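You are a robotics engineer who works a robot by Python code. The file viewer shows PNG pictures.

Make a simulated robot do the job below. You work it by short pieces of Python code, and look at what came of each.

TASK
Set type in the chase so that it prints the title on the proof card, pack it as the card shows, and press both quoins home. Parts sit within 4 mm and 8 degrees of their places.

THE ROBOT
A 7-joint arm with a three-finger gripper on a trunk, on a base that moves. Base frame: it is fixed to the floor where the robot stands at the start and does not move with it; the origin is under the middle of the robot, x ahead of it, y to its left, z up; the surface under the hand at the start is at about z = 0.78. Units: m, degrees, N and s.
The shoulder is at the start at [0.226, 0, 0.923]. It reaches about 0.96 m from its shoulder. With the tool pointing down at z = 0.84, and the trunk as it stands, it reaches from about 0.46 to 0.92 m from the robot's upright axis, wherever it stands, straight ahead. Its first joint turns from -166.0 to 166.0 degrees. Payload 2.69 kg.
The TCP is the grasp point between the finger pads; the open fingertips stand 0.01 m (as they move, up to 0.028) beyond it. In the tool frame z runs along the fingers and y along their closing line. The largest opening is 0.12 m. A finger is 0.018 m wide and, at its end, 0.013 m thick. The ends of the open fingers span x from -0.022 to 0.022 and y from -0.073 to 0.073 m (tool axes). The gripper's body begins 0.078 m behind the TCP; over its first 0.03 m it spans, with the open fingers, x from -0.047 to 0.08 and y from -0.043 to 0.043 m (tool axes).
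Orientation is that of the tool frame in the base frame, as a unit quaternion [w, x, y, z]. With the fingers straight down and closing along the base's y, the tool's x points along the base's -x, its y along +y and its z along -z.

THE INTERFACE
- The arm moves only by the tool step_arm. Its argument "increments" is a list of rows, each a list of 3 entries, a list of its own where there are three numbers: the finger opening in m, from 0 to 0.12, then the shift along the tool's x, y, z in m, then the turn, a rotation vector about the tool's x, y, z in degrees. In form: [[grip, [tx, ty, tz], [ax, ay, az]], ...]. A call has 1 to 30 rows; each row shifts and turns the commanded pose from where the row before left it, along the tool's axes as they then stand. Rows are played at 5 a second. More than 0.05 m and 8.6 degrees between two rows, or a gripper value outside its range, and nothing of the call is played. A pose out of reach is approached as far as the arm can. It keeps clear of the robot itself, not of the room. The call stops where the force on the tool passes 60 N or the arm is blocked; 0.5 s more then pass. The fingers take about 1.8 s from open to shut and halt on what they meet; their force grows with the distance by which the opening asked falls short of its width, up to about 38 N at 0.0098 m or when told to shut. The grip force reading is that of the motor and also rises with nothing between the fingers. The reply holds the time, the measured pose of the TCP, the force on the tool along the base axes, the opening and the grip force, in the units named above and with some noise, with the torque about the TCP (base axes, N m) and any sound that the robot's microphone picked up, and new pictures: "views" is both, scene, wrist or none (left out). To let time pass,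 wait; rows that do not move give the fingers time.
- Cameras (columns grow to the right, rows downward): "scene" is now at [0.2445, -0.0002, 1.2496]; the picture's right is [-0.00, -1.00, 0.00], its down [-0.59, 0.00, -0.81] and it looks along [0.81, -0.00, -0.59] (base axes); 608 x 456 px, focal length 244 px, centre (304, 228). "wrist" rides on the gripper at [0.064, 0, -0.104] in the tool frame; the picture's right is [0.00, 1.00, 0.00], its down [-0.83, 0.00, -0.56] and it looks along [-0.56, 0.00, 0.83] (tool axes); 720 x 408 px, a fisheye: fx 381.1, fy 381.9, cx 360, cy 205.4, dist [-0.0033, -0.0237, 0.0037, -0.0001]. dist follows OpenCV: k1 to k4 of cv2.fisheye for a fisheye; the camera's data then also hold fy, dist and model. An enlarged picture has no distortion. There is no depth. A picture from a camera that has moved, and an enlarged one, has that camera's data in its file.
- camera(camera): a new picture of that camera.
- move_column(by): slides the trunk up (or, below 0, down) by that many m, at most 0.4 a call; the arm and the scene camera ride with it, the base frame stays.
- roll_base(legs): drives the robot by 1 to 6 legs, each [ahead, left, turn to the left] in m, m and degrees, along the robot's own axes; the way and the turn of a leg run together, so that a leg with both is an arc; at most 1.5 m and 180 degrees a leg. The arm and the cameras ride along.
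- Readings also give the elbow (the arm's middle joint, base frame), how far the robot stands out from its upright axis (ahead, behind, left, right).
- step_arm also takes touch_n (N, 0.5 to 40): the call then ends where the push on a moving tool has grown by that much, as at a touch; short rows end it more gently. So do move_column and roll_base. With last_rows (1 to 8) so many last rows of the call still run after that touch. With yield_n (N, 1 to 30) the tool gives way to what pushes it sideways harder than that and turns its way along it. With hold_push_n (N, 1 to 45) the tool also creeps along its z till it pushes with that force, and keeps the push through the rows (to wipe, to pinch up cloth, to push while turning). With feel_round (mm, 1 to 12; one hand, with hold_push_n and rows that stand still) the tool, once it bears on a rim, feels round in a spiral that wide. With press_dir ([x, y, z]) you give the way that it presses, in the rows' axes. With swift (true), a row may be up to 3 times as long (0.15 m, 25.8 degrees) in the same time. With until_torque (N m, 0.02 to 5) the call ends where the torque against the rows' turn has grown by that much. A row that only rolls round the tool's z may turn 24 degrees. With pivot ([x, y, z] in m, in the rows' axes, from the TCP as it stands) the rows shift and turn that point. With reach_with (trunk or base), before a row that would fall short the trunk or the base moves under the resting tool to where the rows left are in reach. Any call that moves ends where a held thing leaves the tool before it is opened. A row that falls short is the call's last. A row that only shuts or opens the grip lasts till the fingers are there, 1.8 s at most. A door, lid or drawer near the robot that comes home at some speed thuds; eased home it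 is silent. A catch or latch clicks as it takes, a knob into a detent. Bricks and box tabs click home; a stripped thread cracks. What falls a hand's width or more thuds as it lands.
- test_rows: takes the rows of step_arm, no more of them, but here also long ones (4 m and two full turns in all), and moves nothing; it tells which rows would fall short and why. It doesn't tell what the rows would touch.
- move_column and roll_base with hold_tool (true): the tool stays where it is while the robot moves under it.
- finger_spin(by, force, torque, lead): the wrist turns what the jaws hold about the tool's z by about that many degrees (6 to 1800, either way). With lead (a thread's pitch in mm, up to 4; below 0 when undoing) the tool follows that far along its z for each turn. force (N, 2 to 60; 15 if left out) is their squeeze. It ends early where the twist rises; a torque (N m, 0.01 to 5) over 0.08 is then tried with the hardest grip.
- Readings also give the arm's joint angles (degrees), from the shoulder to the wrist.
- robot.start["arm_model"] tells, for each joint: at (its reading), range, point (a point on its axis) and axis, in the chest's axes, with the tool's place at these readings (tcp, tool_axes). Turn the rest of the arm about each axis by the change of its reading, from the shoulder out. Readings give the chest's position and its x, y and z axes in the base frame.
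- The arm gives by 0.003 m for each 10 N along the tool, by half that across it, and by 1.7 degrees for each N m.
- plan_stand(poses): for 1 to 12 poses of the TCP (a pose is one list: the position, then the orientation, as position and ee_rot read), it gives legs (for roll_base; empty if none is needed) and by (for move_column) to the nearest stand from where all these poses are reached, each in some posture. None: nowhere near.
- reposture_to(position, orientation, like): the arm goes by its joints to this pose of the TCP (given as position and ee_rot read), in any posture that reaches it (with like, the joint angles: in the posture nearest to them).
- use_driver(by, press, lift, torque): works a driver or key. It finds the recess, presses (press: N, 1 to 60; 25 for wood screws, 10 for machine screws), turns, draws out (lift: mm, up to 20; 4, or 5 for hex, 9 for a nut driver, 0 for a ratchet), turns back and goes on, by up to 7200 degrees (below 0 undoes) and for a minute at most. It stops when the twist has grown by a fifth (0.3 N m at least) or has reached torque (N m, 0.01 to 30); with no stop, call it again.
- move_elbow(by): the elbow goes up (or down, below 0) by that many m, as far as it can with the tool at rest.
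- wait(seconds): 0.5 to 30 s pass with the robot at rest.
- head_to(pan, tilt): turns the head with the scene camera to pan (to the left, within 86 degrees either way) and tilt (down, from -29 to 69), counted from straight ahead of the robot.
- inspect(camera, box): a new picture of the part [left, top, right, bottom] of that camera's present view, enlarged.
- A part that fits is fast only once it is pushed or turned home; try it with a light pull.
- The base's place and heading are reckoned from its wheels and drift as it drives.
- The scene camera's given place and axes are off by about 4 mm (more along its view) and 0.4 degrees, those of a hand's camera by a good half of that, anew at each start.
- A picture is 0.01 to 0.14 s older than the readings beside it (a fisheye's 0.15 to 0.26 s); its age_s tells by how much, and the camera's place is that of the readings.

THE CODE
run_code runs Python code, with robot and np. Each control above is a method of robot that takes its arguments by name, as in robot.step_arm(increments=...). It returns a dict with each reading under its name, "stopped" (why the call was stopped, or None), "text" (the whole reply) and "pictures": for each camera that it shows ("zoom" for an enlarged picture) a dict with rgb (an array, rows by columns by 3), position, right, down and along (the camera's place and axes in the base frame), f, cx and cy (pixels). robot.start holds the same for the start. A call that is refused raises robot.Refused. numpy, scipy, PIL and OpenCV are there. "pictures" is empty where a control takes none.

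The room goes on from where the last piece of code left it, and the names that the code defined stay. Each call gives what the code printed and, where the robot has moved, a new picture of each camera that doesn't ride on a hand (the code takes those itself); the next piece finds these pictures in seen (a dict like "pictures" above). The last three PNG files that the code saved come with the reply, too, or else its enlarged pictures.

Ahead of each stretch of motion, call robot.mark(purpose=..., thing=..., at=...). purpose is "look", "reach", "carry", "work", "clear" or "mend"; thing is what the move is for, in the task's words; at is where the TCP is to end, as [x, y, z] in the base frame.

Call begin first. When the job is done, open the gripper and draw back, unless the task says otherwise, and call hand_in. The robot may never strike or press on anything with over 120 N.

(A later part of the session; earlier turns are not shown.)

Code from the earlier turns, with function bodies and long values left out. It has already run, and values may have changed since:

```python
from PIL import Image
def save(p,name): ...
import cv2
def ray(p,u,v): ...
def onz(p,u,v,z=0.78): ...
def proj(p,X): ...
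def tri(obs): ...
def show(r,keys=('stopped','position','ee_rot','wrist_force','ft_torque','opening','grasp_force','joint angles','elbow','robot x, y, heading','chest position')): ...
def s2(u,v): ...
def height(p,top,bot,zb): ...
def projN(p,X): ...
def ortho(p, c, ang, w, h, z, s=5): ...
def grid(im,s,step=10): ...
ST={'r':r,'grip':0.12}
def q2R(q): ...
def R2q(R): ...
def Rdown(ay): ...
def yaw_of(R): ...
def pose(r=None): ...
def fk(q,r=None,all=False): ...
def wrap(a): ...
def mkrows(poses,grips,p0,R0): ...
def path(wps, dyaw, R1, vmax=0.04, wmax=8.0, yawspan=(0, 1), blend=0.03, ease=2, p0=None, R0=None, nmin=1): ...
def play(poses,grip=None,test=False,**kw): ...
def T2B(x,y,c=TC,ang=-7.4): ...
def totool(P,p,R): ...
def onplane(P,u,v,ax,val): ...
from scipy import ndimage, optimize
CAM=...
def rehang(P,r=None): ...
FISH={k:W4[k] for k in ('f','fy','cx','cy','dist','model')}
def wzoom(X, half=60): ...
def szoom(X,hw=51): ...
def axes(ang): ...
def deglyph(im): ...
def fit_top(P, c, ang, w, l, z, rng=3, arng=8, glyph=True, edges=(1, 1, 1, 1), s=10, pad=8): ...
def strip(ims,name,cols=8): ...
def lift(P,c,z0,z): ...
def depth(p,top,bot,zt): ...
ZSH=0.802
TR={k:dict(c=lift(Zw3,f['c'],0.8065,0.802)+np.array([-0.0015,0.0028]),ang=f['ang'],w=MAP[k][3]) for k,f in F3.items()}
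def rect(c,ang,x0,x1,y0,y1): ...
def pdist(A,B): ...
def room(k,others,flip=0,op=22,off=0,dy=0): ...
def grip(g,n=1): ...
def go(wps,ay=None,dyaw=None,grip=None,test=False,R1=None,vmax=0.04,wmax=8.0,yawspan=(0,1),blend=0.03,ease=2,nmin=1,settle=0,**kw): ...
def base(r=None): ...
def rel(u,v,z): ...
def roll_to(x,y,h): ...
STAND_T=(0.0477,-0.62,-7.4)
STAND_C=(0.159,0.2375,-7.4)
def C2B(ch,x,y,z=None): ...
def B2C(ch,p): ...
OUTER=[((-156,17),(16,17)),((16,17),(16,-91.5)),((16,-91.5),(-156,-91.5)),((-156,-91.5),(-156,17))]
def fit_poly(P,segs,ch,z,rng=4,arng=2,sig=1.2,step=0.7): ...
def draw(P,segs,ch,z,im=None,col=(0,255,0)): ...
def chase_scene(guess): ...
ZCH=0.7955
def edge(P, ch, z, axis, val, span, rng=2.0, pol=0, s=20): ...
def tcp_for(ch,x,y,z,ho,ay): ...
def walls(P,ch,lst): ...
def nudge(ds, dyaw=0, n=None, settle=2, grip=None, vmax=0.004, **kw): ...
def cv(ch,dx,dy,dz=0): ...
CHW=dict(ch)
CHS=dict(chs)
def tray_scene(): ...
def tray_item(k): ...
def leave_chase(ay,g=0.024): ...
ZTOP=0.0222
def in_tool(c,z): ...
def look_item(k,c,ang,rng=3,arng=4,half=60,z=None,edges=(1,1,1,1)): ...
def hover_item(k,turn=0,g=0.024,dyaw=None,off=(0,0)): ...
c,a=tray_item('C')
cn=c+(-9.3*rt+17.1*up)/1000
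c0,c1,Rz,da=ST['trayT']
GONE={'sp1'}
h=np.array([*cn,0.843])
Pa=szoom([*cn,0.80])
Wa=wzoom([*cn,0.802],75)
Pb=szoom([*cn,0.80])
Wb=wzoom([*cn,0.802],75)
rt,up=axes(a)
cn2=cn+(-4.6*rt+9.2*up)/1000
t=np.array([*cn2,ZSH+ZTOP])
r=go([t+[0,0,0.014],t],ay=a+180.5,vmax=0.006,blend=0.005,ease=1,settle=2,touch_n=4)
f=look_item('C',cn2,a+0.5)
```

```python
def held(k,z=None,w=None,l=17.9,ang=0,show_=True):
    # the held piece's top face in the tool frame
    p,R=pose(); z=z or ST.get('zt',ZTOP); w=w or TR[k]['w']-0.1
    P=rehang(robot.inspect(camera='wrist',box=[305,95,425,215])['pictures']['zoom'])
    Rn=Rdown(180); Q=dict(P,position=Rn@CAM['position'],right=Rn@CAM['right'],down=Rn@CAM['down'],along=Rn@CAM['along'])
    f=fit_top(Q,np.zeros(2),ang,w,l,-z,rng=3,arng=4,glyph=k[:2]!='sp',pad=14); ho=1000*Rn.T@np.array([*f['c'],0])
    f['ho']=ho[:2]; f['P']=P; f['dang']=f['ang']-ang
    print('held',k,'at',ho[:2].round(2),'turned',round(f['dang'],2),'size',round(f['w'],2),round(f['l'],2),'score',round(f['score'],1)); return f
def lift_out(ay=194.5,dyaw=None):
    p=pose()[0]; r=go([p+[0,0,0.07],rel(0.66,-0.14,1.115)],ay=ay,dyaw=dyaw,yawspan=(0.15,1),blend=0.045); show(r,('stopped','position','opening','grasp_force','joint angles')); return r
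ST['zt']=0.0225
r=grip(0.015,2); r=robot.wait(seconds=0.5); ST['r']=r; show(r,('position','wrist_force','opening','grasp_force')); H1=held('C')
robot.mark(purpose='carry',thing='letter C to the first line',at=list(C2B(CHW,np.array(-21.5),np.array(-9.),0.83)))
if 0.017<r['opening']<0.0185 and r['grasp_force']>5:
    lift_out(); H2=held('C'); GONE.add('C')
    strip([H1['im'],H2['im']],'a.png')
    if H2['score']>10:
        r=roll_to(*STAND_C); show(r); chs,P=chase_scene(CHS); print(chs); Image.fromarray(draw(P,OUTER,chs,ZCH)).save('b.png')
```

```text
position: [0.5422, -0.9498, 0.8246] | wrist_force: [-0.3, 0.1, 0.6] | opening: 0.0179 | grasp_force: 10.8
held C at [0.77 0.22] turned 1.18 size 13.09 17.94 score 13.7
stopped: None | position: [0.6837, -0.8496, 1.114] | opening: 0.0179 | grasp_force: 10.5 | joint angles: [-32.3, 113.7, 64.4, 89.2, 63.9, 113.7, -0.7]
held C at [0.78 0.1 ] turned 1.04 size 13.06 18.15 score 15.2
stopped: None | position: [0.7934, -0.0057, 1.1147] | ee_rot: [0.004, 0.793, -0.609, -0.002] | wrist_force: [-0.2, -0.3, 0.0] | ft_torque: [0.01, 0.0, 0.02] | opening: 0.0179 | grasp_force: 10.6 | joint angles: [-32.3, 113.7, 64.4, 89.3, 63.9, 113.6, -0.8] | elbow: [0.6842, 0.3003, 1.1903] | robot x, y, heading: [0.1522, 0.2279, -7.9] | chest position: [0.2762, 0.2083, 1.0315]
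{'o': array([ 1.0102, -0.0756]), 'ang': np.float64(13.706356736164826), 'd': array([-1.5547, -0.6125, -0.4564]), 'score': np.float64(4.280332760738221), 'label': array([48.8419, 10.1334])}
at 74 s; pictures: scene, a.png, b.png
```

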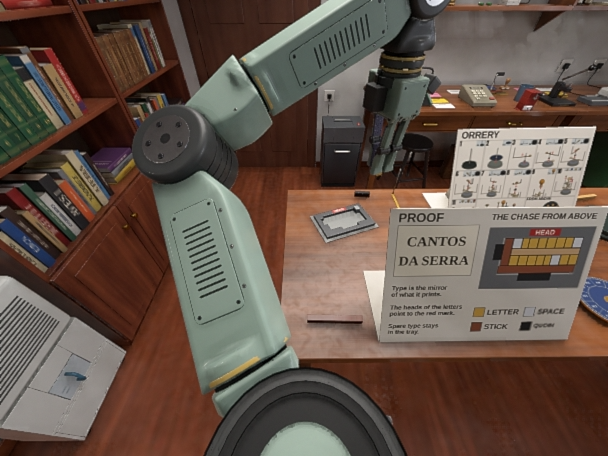

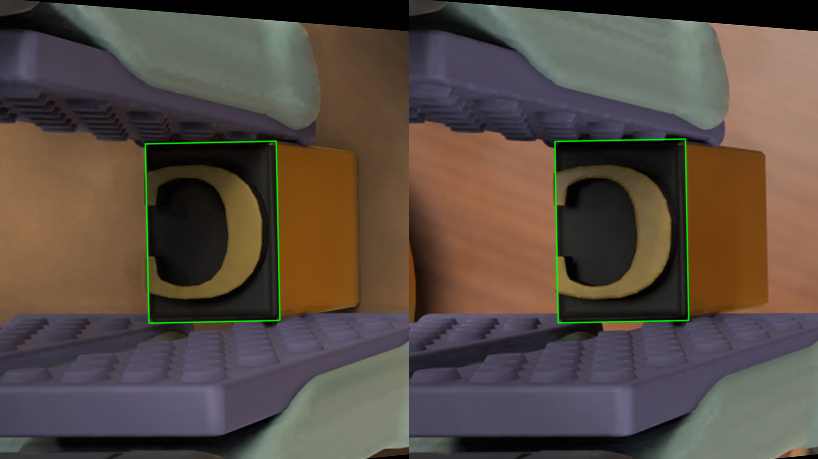

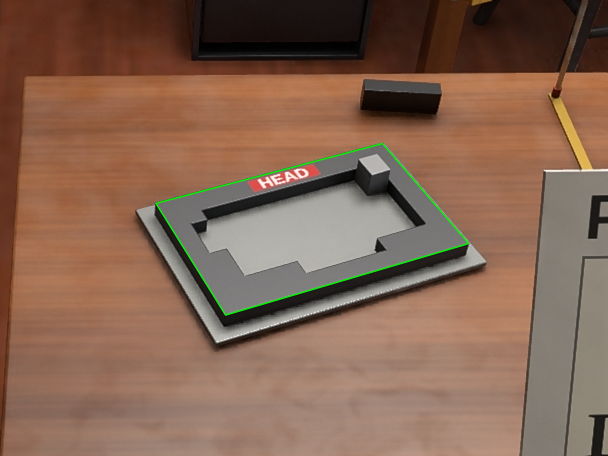

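```python
MASK=np.zeros((408,720),np.uint8)
for poly in ([(296,130),(340,126),(340,248),(312,264),(268,360),(186,360),(248,235),(248,192),(282,182)],[(382,93),(424,93),(444,145),(479,152),(482,185),(564,326),(614,336),(614,408),(428,408),(402,284),(380,240)],[(332,112),(390,112),(390,184),(332,184)],[(0,346),(720,346),(720,408),(0,408)]):
    cv2.fillPoly(MASK,[np.int32(poly)],1)
def visible(P,X):
    F=dict(FISH,**{k:P[k] for k in CAM}); uv=projN(F,X); ok=(uv[:,0]>2)&(uv[:,0]<717)&(uv[:,1]>2)&(uv[:,1]<405)
    u=np.clip(uv[:,0],0,719).astype(int); v=np.clip(uv[:,1],0,407).astype(int); w=projN(P,X); hh,ww=np.asarray(P['rgb']).shape[:2]
    return ok&(MASK[v,u]==0)&(w[:,0]>6)&(w[:,0]<ww-6)&(w[:,1]>6)&(w[:,1]<hh-6)
EDGES=[((-155.6,17.55),(15.55,17.55)),((15.55,17.55),(15.55,-90.5)),((15.55,-90.5),(-155.6,-90.5)),((-155.6,-90.5),(-155.6,17.55)),
 ((0,-50),(0,-65.1)),((0,-65.1),(-36,-65.1)),((-36,-65.1),(-36,-76.3)),((-36,-76.3),(-94,-76.3)),((-94,-76.3),(-94,-65.1)),((-94,-65.1),(-130.3,-65.1)),((-130.3,-65.1),(-130.3,-39)),((-130.3,-39),(-141.6,-39)),((-141.6,-39),(-141.6,-9.2)),((-141.6,-9.2),(-130.3,-9.2)),((-130.3,-9.2),(-130.3,0.4))]
def chase_wrist(g,rng=3.5,arng=1.5,box=(270,20,570,320),extra=()):
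    P=rehang(robot.inspect(camera='wrist',box=list(box))['pictures']['zoom']); segs=[]
    for a,b in list(EDGES)+list(extra):
        a=np.array(a,float);b=np.array(b,float); n=max(1,int(np.linalg.norm(b-a)/5))
        for i in range(n):
            s=np.array([a+(b-a)*i/n,a+(b-a)*(i+1)/n])
            if visible(P,C2B(g,s[:,0],s[:,1],ZCH)).all(): segs.append((s[0],s[1]))
    ch=fit_poly(P,segs,g,ZCH,rng=rng,arng=arng,step=0.5,sig=1.3); ch['im']=draw(P,segs,ch,ZCH); ch['P']=P
    print('chase',ch['o'],round(ch['ang'],2),'moved',ch['d'].round(2),'score',round(ch['score'],2),len(segs)); return ch
CHW=dict(o=C2B(CHW,-0.5,-0.2),ang=14.9) if 'fixed' not in CHW else CHW; CHW['fixed']=1
BIAS=(B2C(CHS,C2B(CHW,-65.,-25.))-[-65,-25],CHW['ang']-CHS['ang']); print(BIAS)
def guess_w(chs):
    c=C2B(chs,-65+BIAS[0][0],-25+BIAS[0][1]); a=chs['ang']+BIAS[1]; rt,up=axes(a); return dict(o=c-(-65*rt-25*up)/1000,ang=a)
ZBED=0.7858; HL=0.021
g=guess_w(chs); ay=g['ang']+180-H2['dang']; h=tcp_for(g,-21.5-4,-9-4,0.862,H2['ho'],ay)
r=go([h+[-0.02,0.005,0.12],h+[0,0,0.04],h],ay=ay,blend=0.06,settle=2); show(r); print(1000*(pose()[0]-h))
ch=chase_wrist(g); Image.fromarray(ch['im']).save('a.png')
def held_in(ch,H,z=0.032):
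    p,R=pose(); c=B2C(ch,p+R@np.array([H['ho'][0]/1000,H['ho'][1]/1000,z])); a=wrap(yaw_of(R)-180+H['dang']-ch['ang']); print('held centre in the chase',c.round(2),'turned',round(a,2),'tilt',np.degrees(R[:2,2]).round(2),'z',p[2]); return c,a
held_in(ch,H2)
Pn=wzoom(C2B(ch,np.array(-12.),np.array(-9.),0.806)); fn=fit_top(Pn,C2B(ch,-7.5,-9.),ch['ang'],14.6,17.6,ZBED+0.019,rng=2,arng=2,glyph=False,pad=14); print(B2C(ch,fn['c']),fn['ang'],fn['w'],fn['l']); strip([fn['im']],'b.png')
```

```text
(array([-3.3807, -3.5475]), np.float64(0.7372163905765756))
stopped: None | position: [0.9871, -0.0466, 0.8592] | ee_rot: [-0.001, 0.786, -0.618, -0.002] | wrist_force: [-0.3, 0.1, -0.4] | ft_torque: [0.02, -0.01, 0.02] | opening: 0.0179 | grasp_force: 9.6 | joint angles: [-15.8, 94.8, 87.5, 59.2, 87.3, 94.7, 25.1] | elbow: [0.7354, 0.2095, 1.0661] | robot x, y, heading: [0.1522, 0.228, -7.9] | chest position: [0.2761, 0.2084, 1.0316]
[-0.536   3.7784 -2.8   ]
chase [ 1.0075 -0.0738] 14.03 moved [ 1.03  0.84 -0.41] score 3.9 92
held centre in the chase [-30.65 -13.31] turned 0.66 tilt [-0.11  0.23] z 0.8592
[-8.6458 -9.0211] 14.606507251336557 14.42972855293257 17.317874637592173
at 76 s; pictures: scene, a.png, b.png
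```

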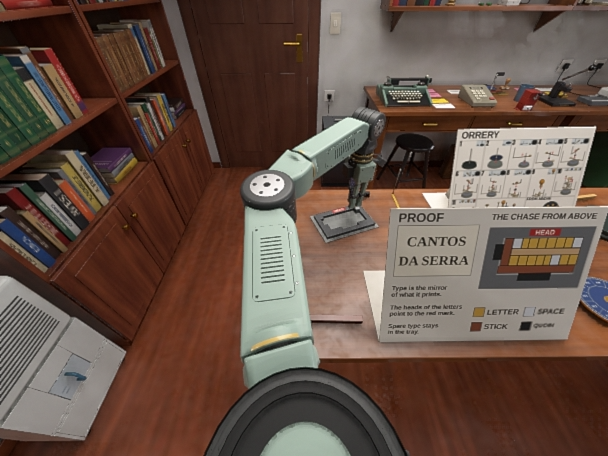

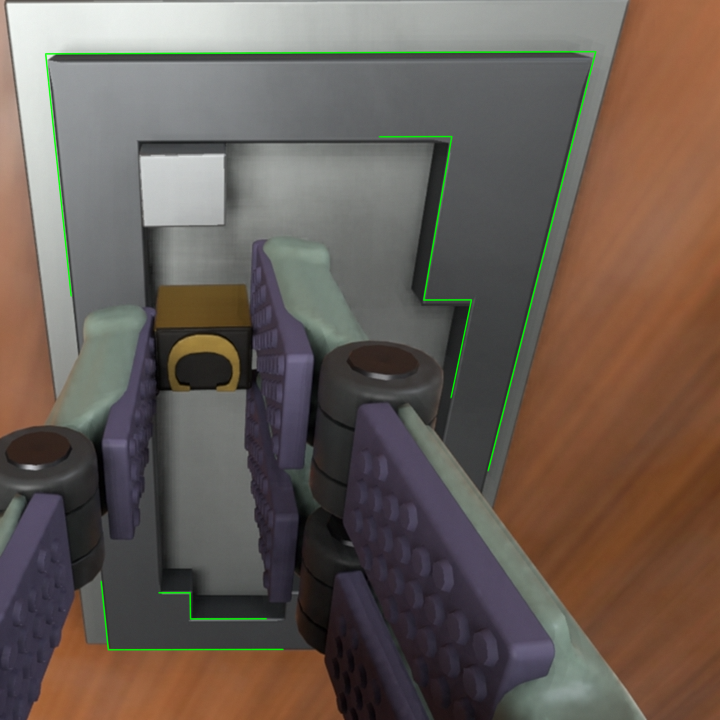

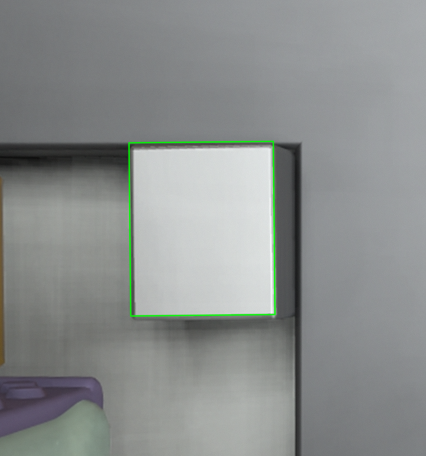

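```python
def fit_signed(P,segs,ch,z,rng=3.5,arng=1.5,sig=1.2,step=0.5):
    # segs: (a,b,n,pol): n points off the top face; pol is the sign of the change in lightness along n
    L=cv2.cvtColor(np.asarray(P['rgb']).astype(np.uint8),cv2.COLOR_RGB2LAB)[...,0].astype(float)
    gx=ndimage.gaussian_filter(L,sig,order=(0,1)); gy=ndimage.gaussian_filter(L,sig,order=(1,0)); pts=[];ns=[];ts=[];pol=[]
    for a,b,n,po in segs:
        for t in (0.17,0.5,0.83): pts.append(a+t*(b-a)); ns.append(n); ts.append((b-a)/np.linalg.norm(b-a)); pol.append(po)
    pts,ns,ts,pol=map(np.array,(pts,ns,ts,pol)); m=pts.mean(0)
    def mk(x):
        c=C2B(ch,m[0]+x[0],m[1]+x[1]); rt,up=axes(ch['ang']+x[2]); return dict(o=c-(m[0]*rt+m[1]*up)/1000,ang=ch['ang']+x[2])
    u0=projN(P,C2B(ch,*pts.T,z)); t=projN(P,C2B(ch,*(pts+ts).T,z))-u0; t/=np.linalg.norm(t,axis=1)[:,None]
    nn=projN(P,C2B(ch,*(pts+ns).T,z))-u0; nn-=t*(nn*t).sum(1)[:,None]; nn/=np.linalg.norm(nn,axis=1)[:,None]
    def sc(x):
        uv=projN(P,C2B(mk(x),*pts.T,z)).T[::-1]; g=pol*(ndimage.map_coordinates(gx,uv,order=1)*nn[:,0]+ndimage.map_coordinates(gy,uv,order=1)*nn[:,1])
        return np.sqrt(np.maximum(g,0)).mean()
    best=max((sc((dx,dy,a)),dx,dy,a) for a in np.arange(-arng,arng+.01,0.375) for dx in np.arange(-rng,rng+.01,step) for dy in np.arange(-rng,rng+.01,step))
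    x0=np.array(best[1:]); res=optimize.minimize(lambda x:-sc(x),x0,method='Nelder-Mead',options=dict(initial_simplex=np.vstack([x0,x0+np.diag([.25,.25,.2])]),xatol=0.005,fatol=1e-5))
    out=mk(res.x); out['d']=res.x; out['score']=-res.fun; return out
def chase_wrist(g,rng=3.5,arng=1.5,box=(270,20,570,320),P=None):
    P=P or rehang(robot.inspect(camera='wrist',box=list(box))['pictures']['zoom']); segs=[]; cam=B2C(g,P['position'])
    for j,(a,b) in enumerate(EDGES):
        a=np.array(a,float);b=np.array(b,float); t=(b-a)/np.linalg.norm(b-a); nrm=np.array([-t[1],t[0]])*(1 if j<4 else -1); n=max(1,int(np.linalg.norm(b-a)/5))
        po=-1 if (cam-a)@nrm>0 else 1
        for i in range(n):
            s=np.array([a+(b-a)*i/n,a+(b-a)*(i+1)/n])
            if visible(P,C2B(g,s[:,0],s[:,1],ZCH)).all(): segs.append((s[0],s[1],nrm,po))
    ch=fit_signed(P,segs,g,ZCH,rng=rng,arng=arng); ch['im']=draw(P,[s[:2] for s in segs],ch,ZCH); ch['P']=P
    print('chase',ch['o'],round(ch['ang'],2),'moved',ch['d'].round(2),'score',round(ch['score'],2),len(segs)); return ch
ch=chase_wrist(g); Image.fromarray(ch['im']).save('a.png'); held_in(ch,H2); print(B2C(ch,fn['c']))
walls(ch['P'],ch,(('iR',0,0,(-58,-24),-1),('oR',0,15.5,(-80,10),-1),('iH',1,0.4,(-35,-18),1),('iH',1,0.4,(-125,-85),1),('oH',1,17.5,(-35,10),1),('iF',1,-65,(-30,-3),1),('oF',1,-90.5,(-30,10),-1),('oF',1,-90.5,(-90,-60),-1),('oL',0,-155.6,(-25,10),-1),('nL',0,-141.6,(-28,-12),1),('nF',0,-36,(-75,-68),1)))
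```

```text
chase [ 1.0072 -0.0725] 14.09 moved [-0.27  0.84 -0.35] score 3.26 92
held centre in the chase [-29.32 -13.32] turned 0.6 tilt [-0.11  0.23] z 0.8592
[-7.3127 -9.0506]
   iR (-58, -24) 0.1 211
   oR (-80, 10) 15.35 120
   iH (-35, -18) 0.25 148
   iH (-125, -85) 0.3 56
   oH (-35, 10) 17.3 341
   iF (-30, -3) -65.55 57
   oF (-30, 10) -90.3 154
   oF (-90, -60) -90.3 86
   oL (-25, 10) -154.3 64
   nL (-28, -12) -141.3 94
   nF (-75, -68) -35.6 54
at 76 s; pictures: a.png
```

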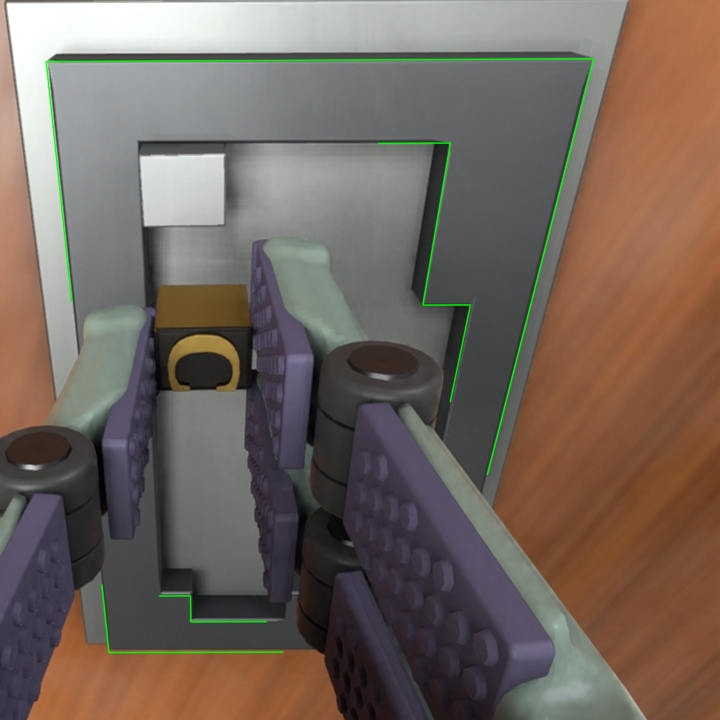

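```python
def step_to(ch,H,x,y,z,turn=True,vmax=0.008,**kw):
    p,R=pose(); c=B2C(ch,p+R@np.array([H['ho'][0]/1000,H['ho'][1]/1000,0.032])); a=wrap(yaw_of(R)-180+H['dang']-ch['ang'])
    r=nudge(cv(ch,x-c[0],y-c[1],1000*(z-p[2])),dyaw=-a if turn else 0,vmax=vmax,**kw); show(r,('stopped','position','wrist_force','ft_torque')); return r
step_to(ch,H2,-23.5,-11.3,0.834,touch_n=4)
ch=chase_wrist(ch,rng=2,arng=0.8); held_in(ch,H2)
Z9=rehang(robot.inspect(camera='wrist',box=[290,60,450,220])['pictures']['zoom']); save(Z9,'b.png'); Image.fromarray(ch['im']).save('a.png')
```

```text
stopped: None | position: [0.9919, -0.053, 0.8348] | wrist_force: [-0.5, -0.3, -0.4] | ft_torque: [0.02, -0.01, 0.01]
chase [ 1.009  -0.0729] 13.94 moved [ 0.74  1.79 -0.15] score 3.27 80
held centre in the chase [-22.71 -11.85] turned 0.18 tilt [0.14 0.18] z 0.8348
at 78 s; pictures: scene, b.png, a.png
```

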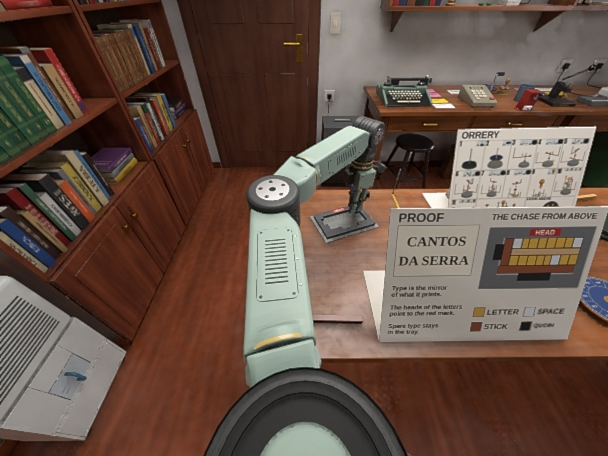

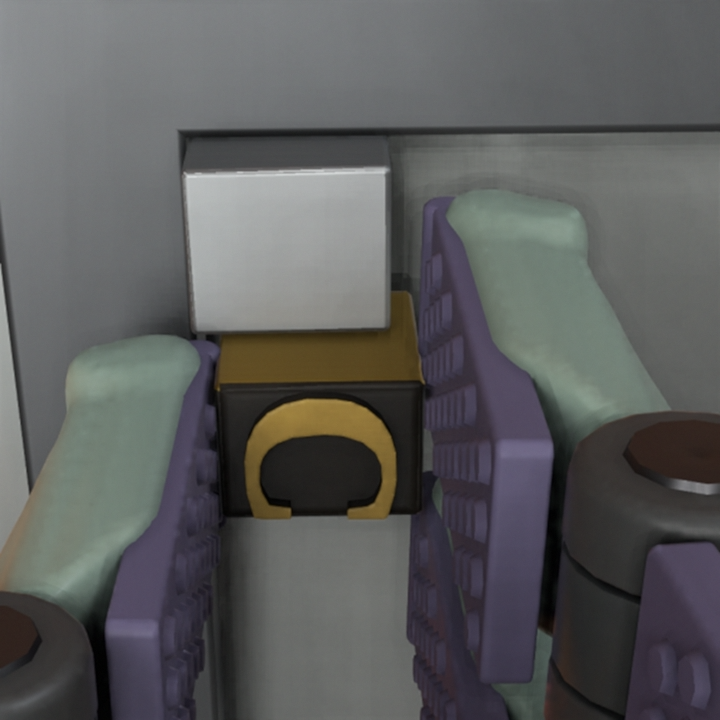

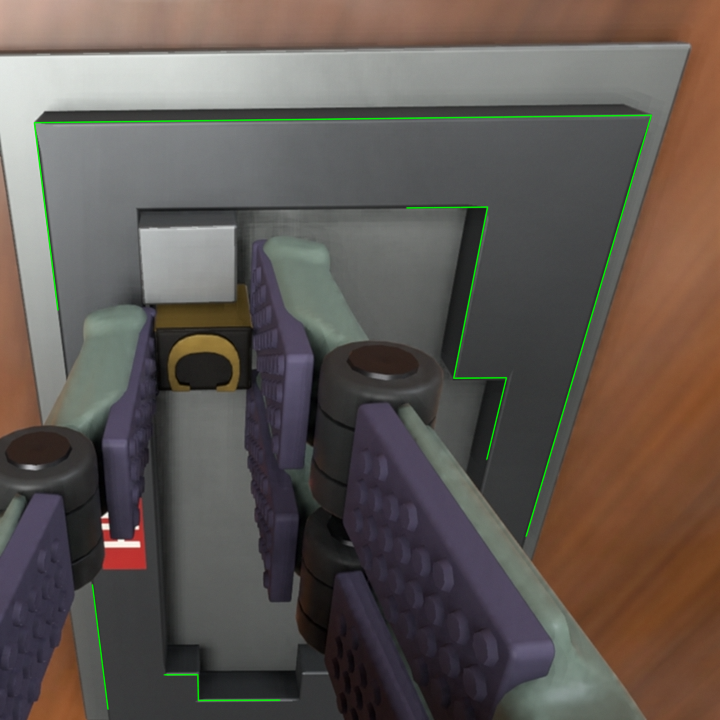

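```python
step_to(ch,H2,-21.55,-9.05,0.8338,turn=False,vmax=0.0015)
ch=chase_wrist(ch,rng=1.5,arng=0.4); held_in(ch,H2)
Z9=rehang(robot.inspect(camera='wrist',box=[290,60,450,220])['pictures']['zoom']); save(Z9,'b.png')
```

```text
stopped: None | position: [0.9926, -0.0527, 0.8339] | wrist_force: [-0.8, 2.6, 1.0] | ft_torque: [0.12, 0.06, -0.04]
chase [ 1.0083 -0.0724] 14.29 moved [-0.39 -0.86  0.35] score 2.95 80
held centre in the chase [-22.4  -10.44] turned -0.01 tilt [-0.13  0.39] z 0.8339
at 79 s; pictures: scene, b.png
```

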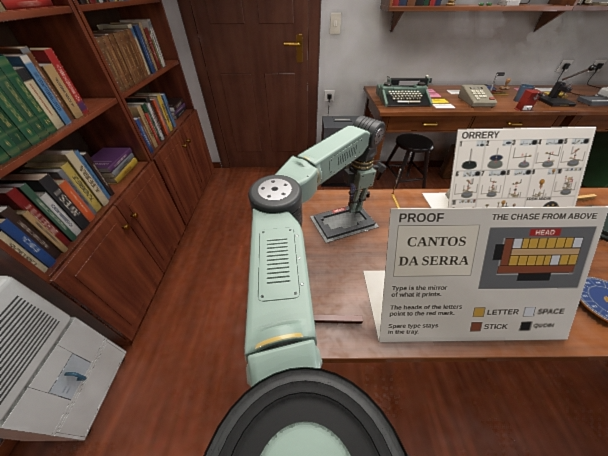

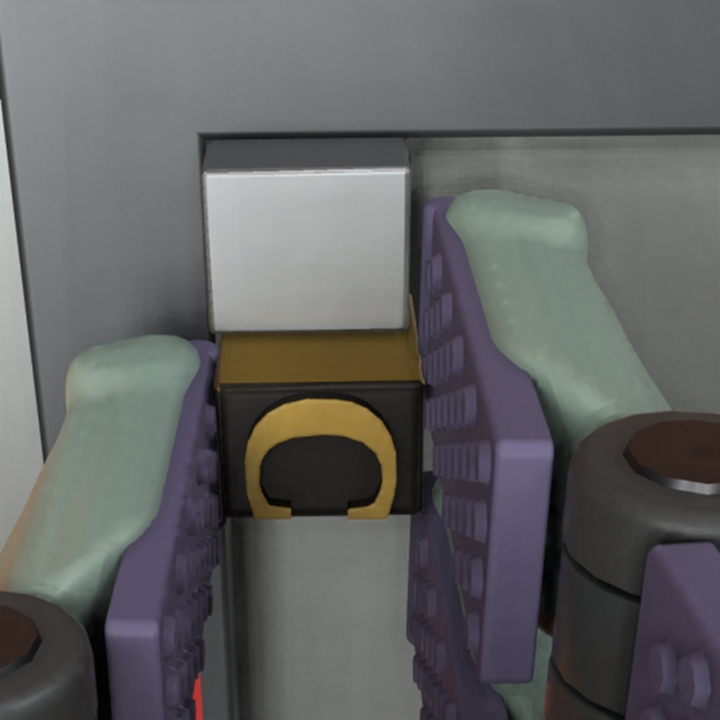

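```python
r=nudge(cv(ch,-0.6,1.0,0),vmax=0.0015); show(r,('stopped','position','wrist_force','ft_torque'))
ch=chase_wrist(ch,rng=1.5,arng=0.4); held_in(ch,H2)
r=nudge(cv(ch,0,0,-8.5),vmax=0.001,settle=1,touch_n=3.0); show(r,('stopped','position','wrist_force','ft_torque'))
r=robot.wait(seconds=0.5); ST['r']=r; show(r,('stopped','position','wrist_force','ft_torque'))
ch=chase_wrist(ch,rng=1.5,arng=0.4); held_in(ch,H2)
Z9=rehang(robot.inspect(camera='wrist',box=[290,60,450,220])['pictures']['zoom']); save(Z9,'b.png')
```

```text
stopped: None | position: [0.9932, -0.053, 0.8348] | wrist_force: [-1.7, 1.5, -0.7] | ft_torque: [0.09, 0.05, 0.02]
chase [ 1.0075 -0.0731] 13.99 moved [ 0.3  -0.75 -0.31] score 3.37 79
held centre in the chase [-22.44  -9.11] turned 0.13 tilt [-0.13  0.39] z 0.8348
stopped: stopped in row 5: the force on the tool changed by as much as was asked; the commanded pose now lies on the row's line, as far along as the tool got | position: [0.9934, -0.0515, 0.8334] | wrist_force: [-3.3, 2.1, 0.4] | ft_torque: [0.09, 0.13, 0.01]
stopped: None | position: [0.9934, -0.0516, 0.8334] | wrist_force: [-3.3, 2.4, -0.3] | ft_torque: [0.1, 0.12, -0.02]
chase [ 1.0075 -0.0716] 14.02 moved [-1.46  0.34  0.04] score 3.32 80
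held centre in the chase [-22.28  -9.01] turned 0.09 tilt [-0.29  0.37] z 0.8334
at 82 s; pictures: scene, b.png
```

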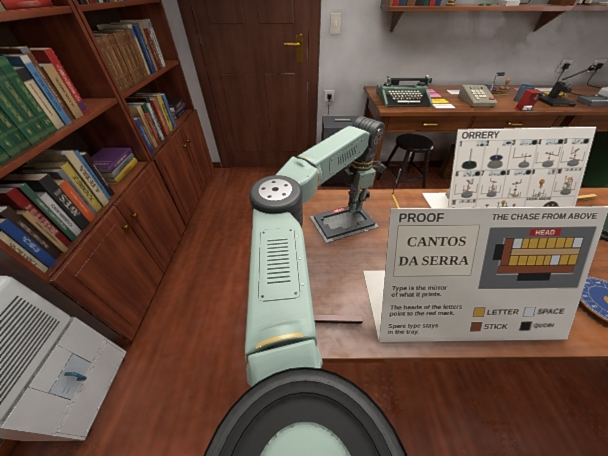

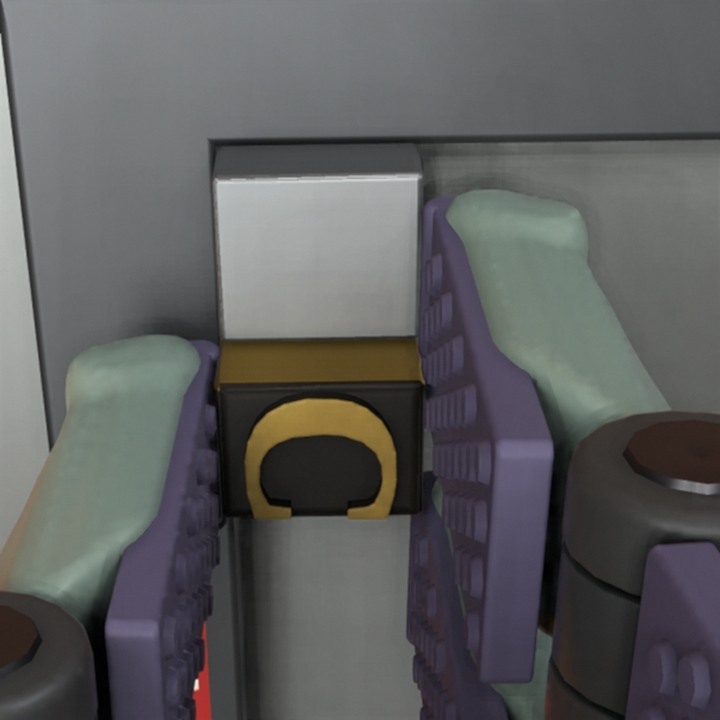

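```python
r=nudge(cv(ch,-0.3,-0.3,-9),vmax=0.0012,settle=2,touch_n=6.0); show(r,('stopped','position','wrist_force','ft_torque','opening','grasp_force'))
ch=chase_wrist(ch,rng=1.5,arng=0.4); held_in(ch,H2)
Z9=rehang(robot.inspect(camera='wrist',box=[290,60,450,220])['pictures']['zoom']); save(Z9,'b.png')
```

```text
stopped: stopped in row 6: the force on the tool changed by as much as was asked; the commanded pose now lies on the row's line, as far along as the tool got | position: [0.9939, -0.0523, 0.8325] | wrist_force: [-2.9, 3.3, 1.0] | ft_torque: [0.07, 0.14, -0.05] | opening: 0.0179 | grasp_force: 10.3
chase [ 1.008  -0.0724] 13.98 moved [ 0.81  0.35 -0.04] score 3.21 78
held centre in the chase [-22.32  -9.04] turned 0.14 tilt [-0.29  0.37] z 0.8325
at 83 s; pictures: scene, b.png
```

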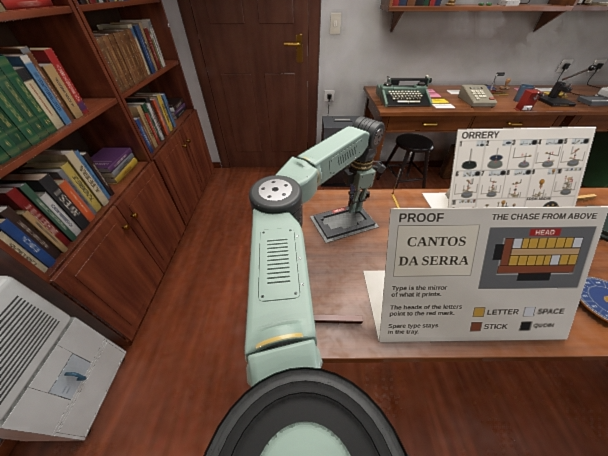

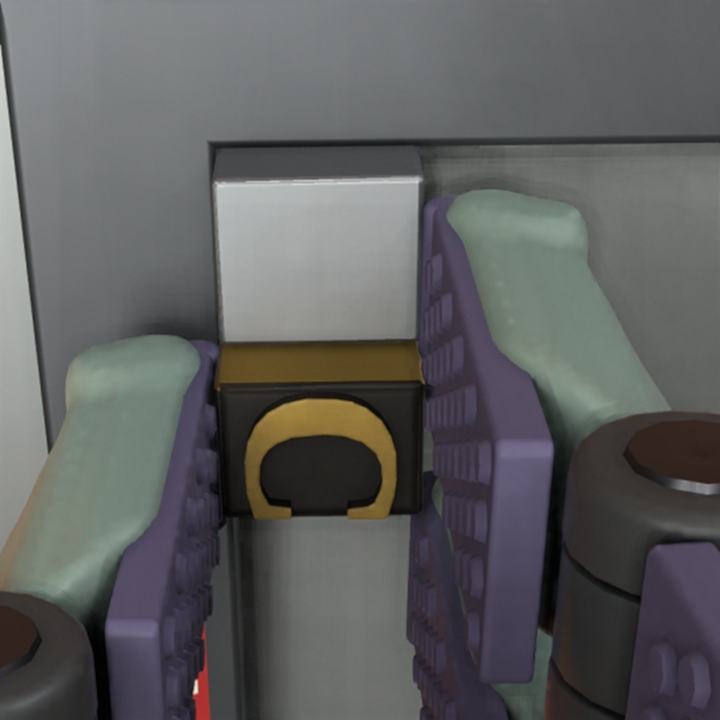

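```python
r=nudge(cv(ch,0,0,0.0),n=1,settle=2,grip=0.021); show(r,('stopped','position','wrist_force','opening','grasp_force')); print([l for l in r['text'].split('\n') if 'sound' in l or 'hear' in l])
Z10=rehang(robot.inspect(camera='wrist',box=[290,60,450,220])['pictures']['zoom']); save(Z10,'b.png')
```

```text
stopped: None | position: [0.9938, -0.0523, 0.8326] | wrist_force: [-0.1, 0.0, 1.3] | opening: 0.0203 | grasp_force: 0.0
[]
at 85 s; pictures: scene, b.png
```

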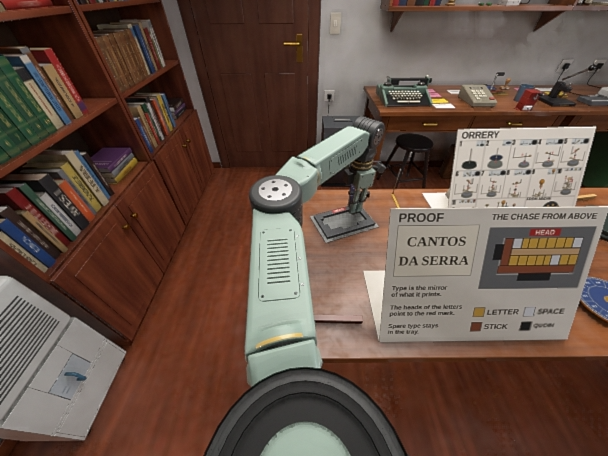

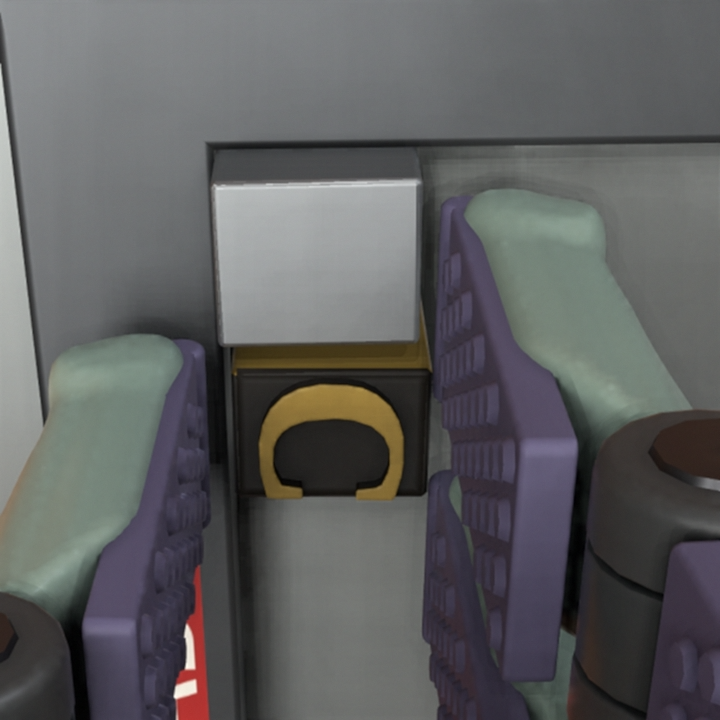

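```python
robot.mark(purpose='clear',thing='letter C in the chase',at=list(rel(0.66,-0.14,1.115)))
r=go(pose()[0]+[0,0,0.04],vmax=0.02,ease=1,settle=2,grip=0.0245); show(r,('stopped','position'))
ch=chase_wrist(ch,rng=2.5,arng=0.8)
Z11=wzoom(C2B(ch,np.array(-15.),np.array(-9.),0.806)); save(Z11,'a.png'); ims=[]
for z in (0.018,0.020,0.022):
    fs=fit_top(Z11,C2B(ch,-7.5,-9.),ch['ang'],14.7,17.7,ZBED+z,rng=2,arng=2,glyph=False,pad=8); fc=fit_top(Z11,C2B(ch,-22.,-10.),ch['ang'],13,18,ZBED+z,rng=2,arng=4,pad=8)
    for f in (fs,fc): print(z,B2C(ch,f['c']).round(2),round(f['ang']-ch['ang'],1),round(f['w'],2),round(f['l'],2)); ims.append(f['im'])
strip(ims,'b.png',6)
Zs9=szoom(C2B(ch,np.array(-15.),np.array(-9.),0.80)); Image.fromarray(np.asarray(Zs9['rgb']).astype(np.uint8)[150:310,200:413]).resize((852,640),Image.BICUBIC).save('c.png')
```

```text
stopped: None | position: [0.9933, -0.054, 0.8722]
chase [ 1.0076 -0.0728] 14.06 moved [ 0.35 -0.56  0.08] score 3.01 89
0.018 [-7.56 -8.73] 0.5 14.33 17.71
0.018 [-23.63 -10.12] -0.8 13.14 18.12
0.02 [-7.   -8.75] 0.5 14.18 17.51
0.02 [-22.86  -9.13] -0.8 13.0 18.0
0.022 [-6.42 -8.78] 0.5 14.01 17.32
0.022 [-22.11  -9.92] -0.8 12.82 18.15
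at 86 s; pictures: scene, a.png, b.png, c.png
```

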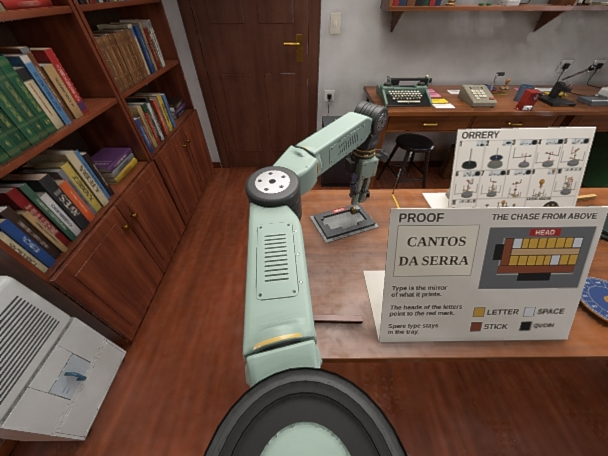

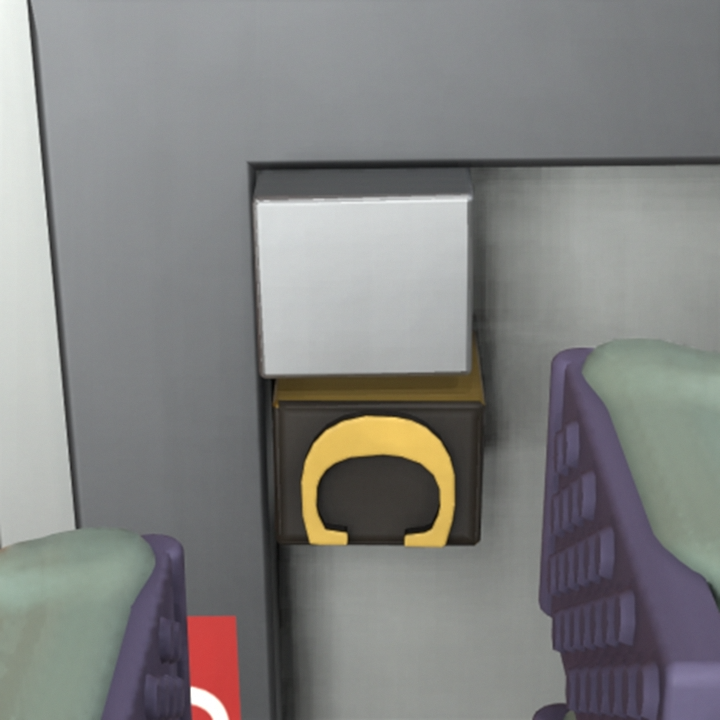

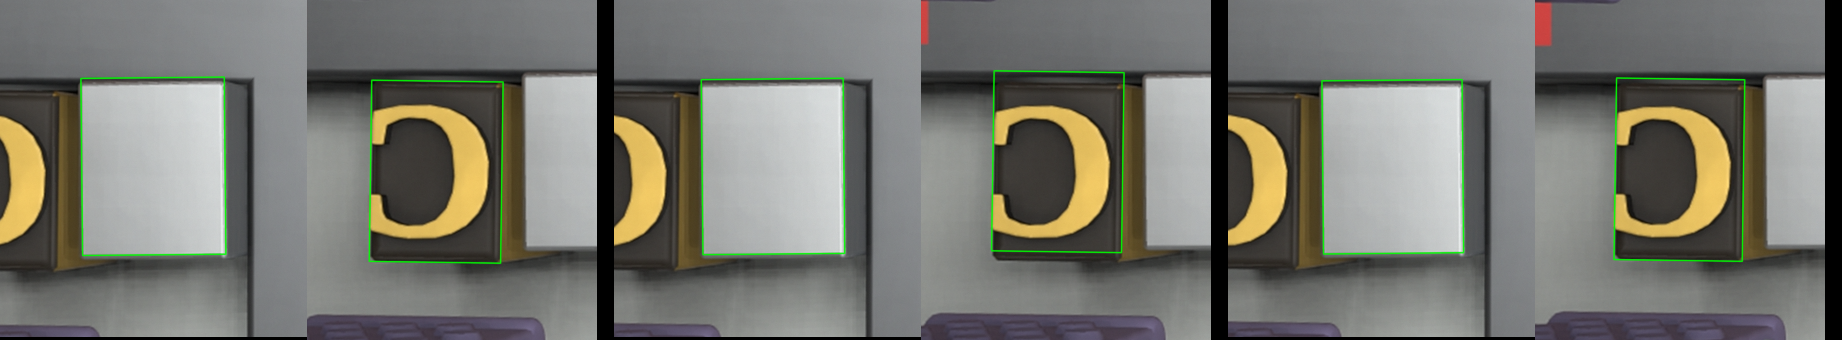

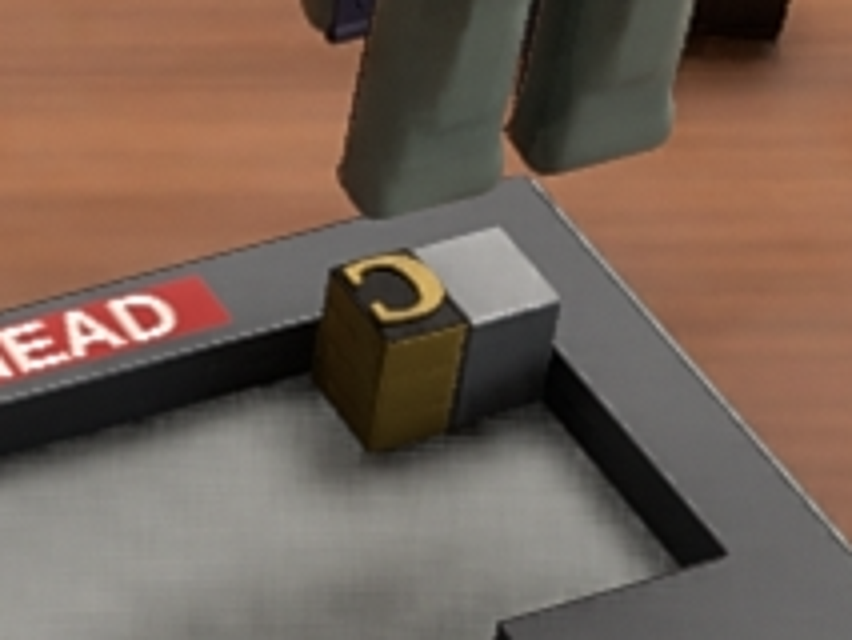

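```python
ZSH=0.8035; TIP=0.028; ZBED=0.7863; HL=0.0206
ORDER=['A3','N','T','O','S1','sp2']
for k in ORDER+['A1','A2','S2','sp3']:
    o=-(10.3-TR[k]['w']/2); print(k,room(k,[j for j in TR if j not in GONE and (k not in ORDER or j not in ORDER[:ORDER.index(k)])],op=22,off=o))
def hover_item(k,turn=0,g=0.024,dyaw=None,off=(0,0),zh=0.852):
    c,a=tray_item(k); ay=a+180+turn; h=np.array([*c,zh])-Rdown(ay)@np.array([off[0],off[1],0])/1000
    r=go([h+[0,0,0.09],h],ay=ay,dyaw=dyaw,grip=g,blend=0.06,yawspan=(0,0.85),settle=3); show(r,('stopped','position','wrist_force','opening','joint angles'))
    f=look_item(k,c,a,rng=5); strip([f['im'],cv2.resize(np.asarray(f['P']['rgb']).astype(np.uint8),(460,460))],'a.png'); return f
def to_tray(k,ay=None,g=0.024):
    leave_chase(TR[k]['ang']+180 if ay is None else ay,g)
    robot.mark(purpose='reach',thing=NAME(k),at=[*tray_item(k)[0],0.825])
    r=roll_to(*STAND_T); show(r,('stopped','robot x, y, heading')); P=tray_scene(); save(P,'b.png'); return P
def NAME(k): return 'space' if k[:2]=='sp' else 'letter '+k[0]
to_tray('A3'); f=hover_item('A3',off=(2.8,0))
```

```text
A3 []
N [('A', 'M', np.float64(-0.2)), ('A', 'H', np.float64(1.9))]
T []
O [('B', 'E', np.float64(-1.2))]
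S1 [('thumb', 'sp2', np.float64(2.3)), ('A', 'A2', np.float64(-6.0)), ('B', 'R1', np.float64(-0.0))]
sp2 []
A1 [('A', 'H', np.float64(2.4)), ('A', 'G', np.float64(1.0)), ('B', 'G', np.float64(1.6))]
A2 [('thumb', 'M', np.float64(-1.6)), ('A', 'S1', np.float64(0.3))]
S2 [('thumb', 'U', np.float64(0.4)), ('B', 'sp3', np.float64(-10.1))]
sp3 [('thumb', 'P', np.float64(2.1)), ('thumb', 'U', np.float64(-0.1)), ('A', 'S2', np.float64(1.4))]
stopped: None | position: [0.788, -0.0013, 1.1173] | joint angles: [-35.0, 117.0, 66.4, 90.5, 60.8, 110.6, -39.1]
stopped: None | robot x, y, heading: [0.0351, -0.6415, -7.7]
tray match 0.89 shift [-12.9025   8.4603] turn -1.0
stopped: None | position: [0.5756, -0.7913, 0.8526] | wrist_force: [0.3, -0.8, 0.3] | opening: 0.0244 | joint angles: [-54.5, 97.8, 83.0, 135.0, 79.8, 89.4, -52.7]
A3 in tool [ 4.89  1.23 49.11] yaw off -0.29 size 14.9 17.8 score 13.9
at 99 s; pictures: scene, b.png, a.png
```

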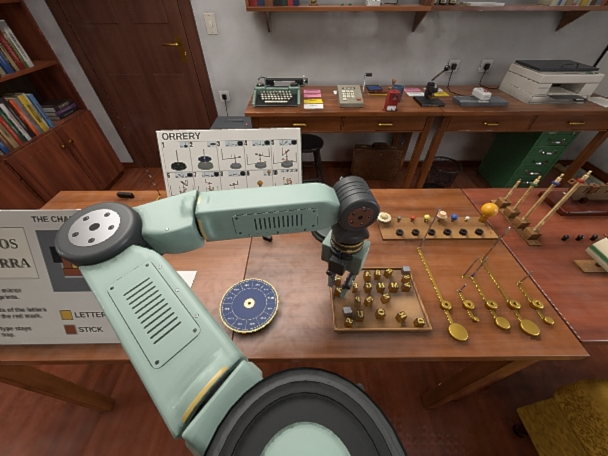

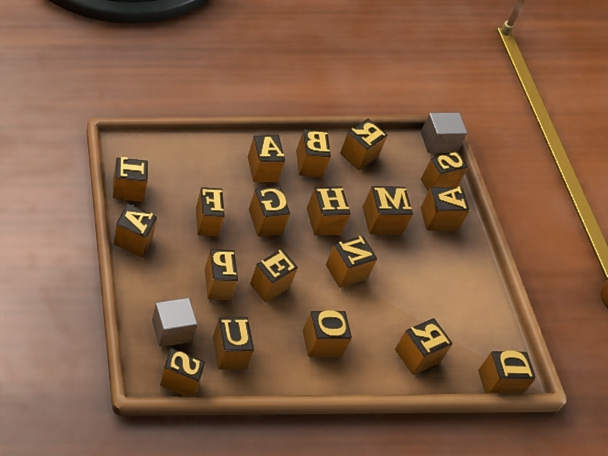

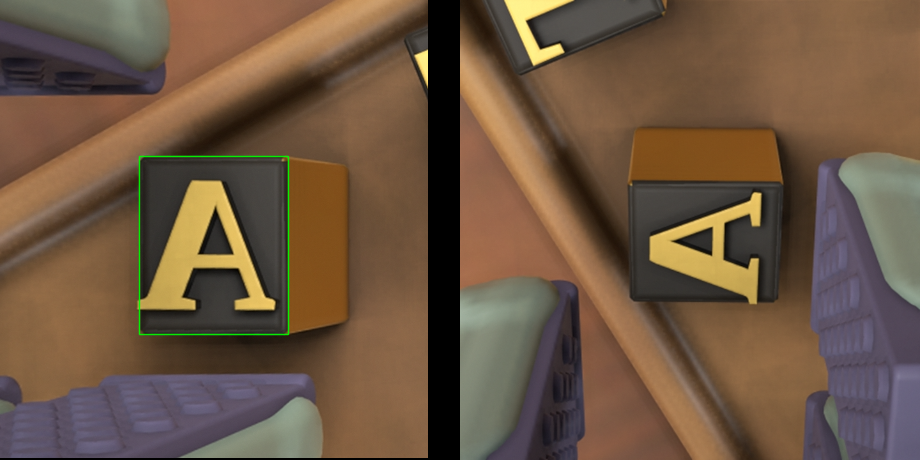

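```python
def card_gap(r=None):
    r=r or ST['r']; _,_,pts=fk(r['joint angles'],r,True); q=[pts[1],np.array(r['elbow']),pts[5],pose(r)[0]]
    S=np.vstack([a+(b-a)*t for a,b in zip(q[:-1],q[1:]) for t in np.linspace(0,1,15)])
    BL,BR,TL,TRc=map(np.array,([0.565,0.005,0.785],[0.521,-0.411,0.785],[0.735,-0.008,1.04],[0.677,-0.435,1.04]))
    G=np.array([(BL*(1-s)+BR*s)*(1-t)+(TL*(1-s)+TRc*s)*t for s in np.linspace(0,1,25) for t in np.linspace(0,1,15)])
    return round(np.linalg.norm(S[:,None]-G[None],axis=2).min(),3)
print(ST['r']['elbow'],card_gap())
def down_item(k,f,off,zt=0.021,turn=0,touch=5,edges=(1,1,1,1)):
    p,R=pose(); ay=f['ang']+180+turn; t=np.array([*f['c'],ZSH+zt])-Rdown(ay)@np.array([off[0],off[1],0])/1000; d=1000*(t-p)
    r=nudge([[d[0],d[1],d[2]*0.55],[0,0,d[2]*0.45]],dyaw=wrap(ay-yaw_of(R)),vmax=0.005,settle=3,touch_n=touch); show(r,('stopped','position','wrist_force','opening'))
    f2=look_item(k,f['c'],f['ang'],rng=2.5,edges=edges); strip([f2['im'],cv2.resize(np.asarray(f2['P']['rgb']).astype(np.uint8),(460,460))],'a.png'); return f2
f=down_item('A3',f,(2.8,0)); print(card_gap())
```

```text
[0.5316, -0.4344, 1.0852] 0.148
stopped: None | position: [0.5798, -0.7924, 0.825] | wrist_force: [0.2, 0.3, 0.3] | opening: 0.0244
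A3 in tool [ 1.49  2.98 21.5 ] yaw off 0.18 size 14.9 17.8 score 12.6
0.136
at 101 s; pictures: scene, a.png
```

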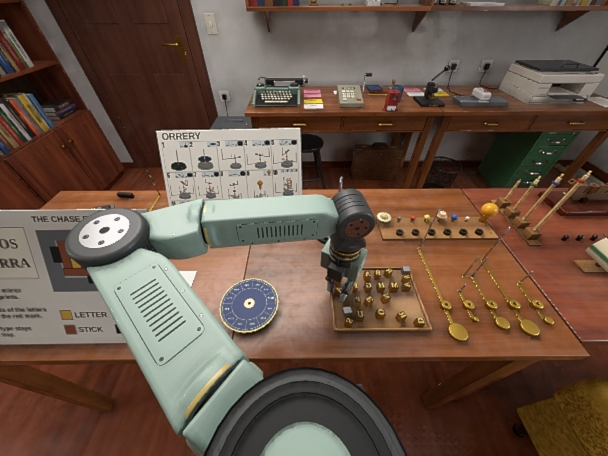

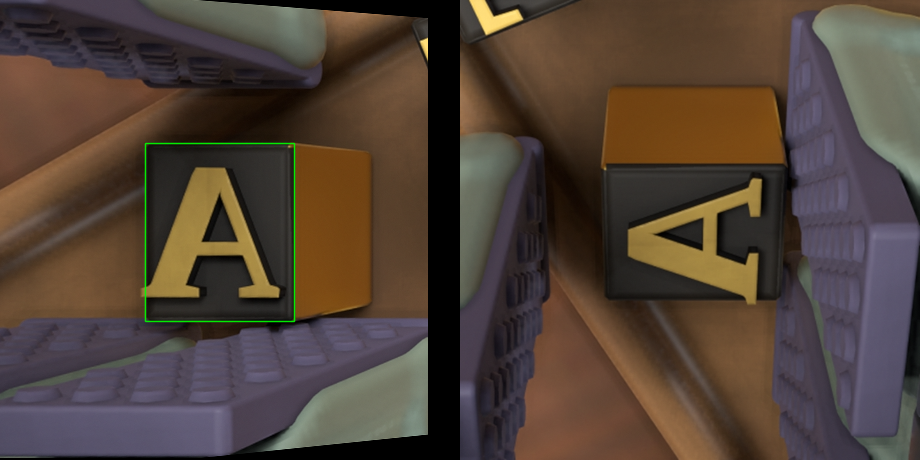

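```python
print(ST['r']['joint angles'],ST['r']['elbow'])
def center_item(k,f,off,tolx=0.7,toly=1.2,zt=None,edges=(1,1,1,1),n=3):
    for i in range(n):
        e=in_tool(f['c'],ZSH); d=np.array([e[0]-off[0],e[1]-off[1],0 if zt is None or abs(e[2]-zt*1000)<0.7 else e[2]-zt*1000])
        if abs(d[0])<tolx and abs(d[1])<toly and d[2]==0: break
        p0,R=pose(); r=nudge(R@d,vmax=0.002,settle=3); print('asked',d.round(2),'got',(1000*R.T@(pose()[0]-p0)).round(2),r['wrist_force'],r['joint angles'])
        f=look_item(k,f['c'],f['ang'],rng=2.5,edges=edges)
    strip([f['im'],cv2.resize(np.asarray(f['P']['rgb']).astype(np.uint8),(460,460))],'a.png'); return f
f=center_item('A3',f,(2.8,0))
```

```text
[-54.1, 96.2, 87.5, 135.0, 84.2, 87.4, -52.2] [0.535, -0.4338, 1.0689]
asked [-1.31  2.98  0.  ] got [-1.79  3.81  0.69] [0.2, 0.1, 0.2] [-53.8, 96.2, 87.4, 135.5, 84.1, 87.4, -52.9]
A3 in tool [ 3.53 -0.28 20.81] yaw off 0.18 size 14.9 17.7 score 12.5
asked [ 0.73 -0.28  0.  ] got [-0.03 -1.22 -0.7 ] [-0.8, 0.4, -0.2] [-53.8, 96.2, 87.5, 135.3, 84.1, 87.4, -52.7]
A3 in tool [ 2.25  0.3  21.51] yaw off 0.18 size 14.99 17.89 score 12.5
at 103 s; pictures: scene, a.png
```

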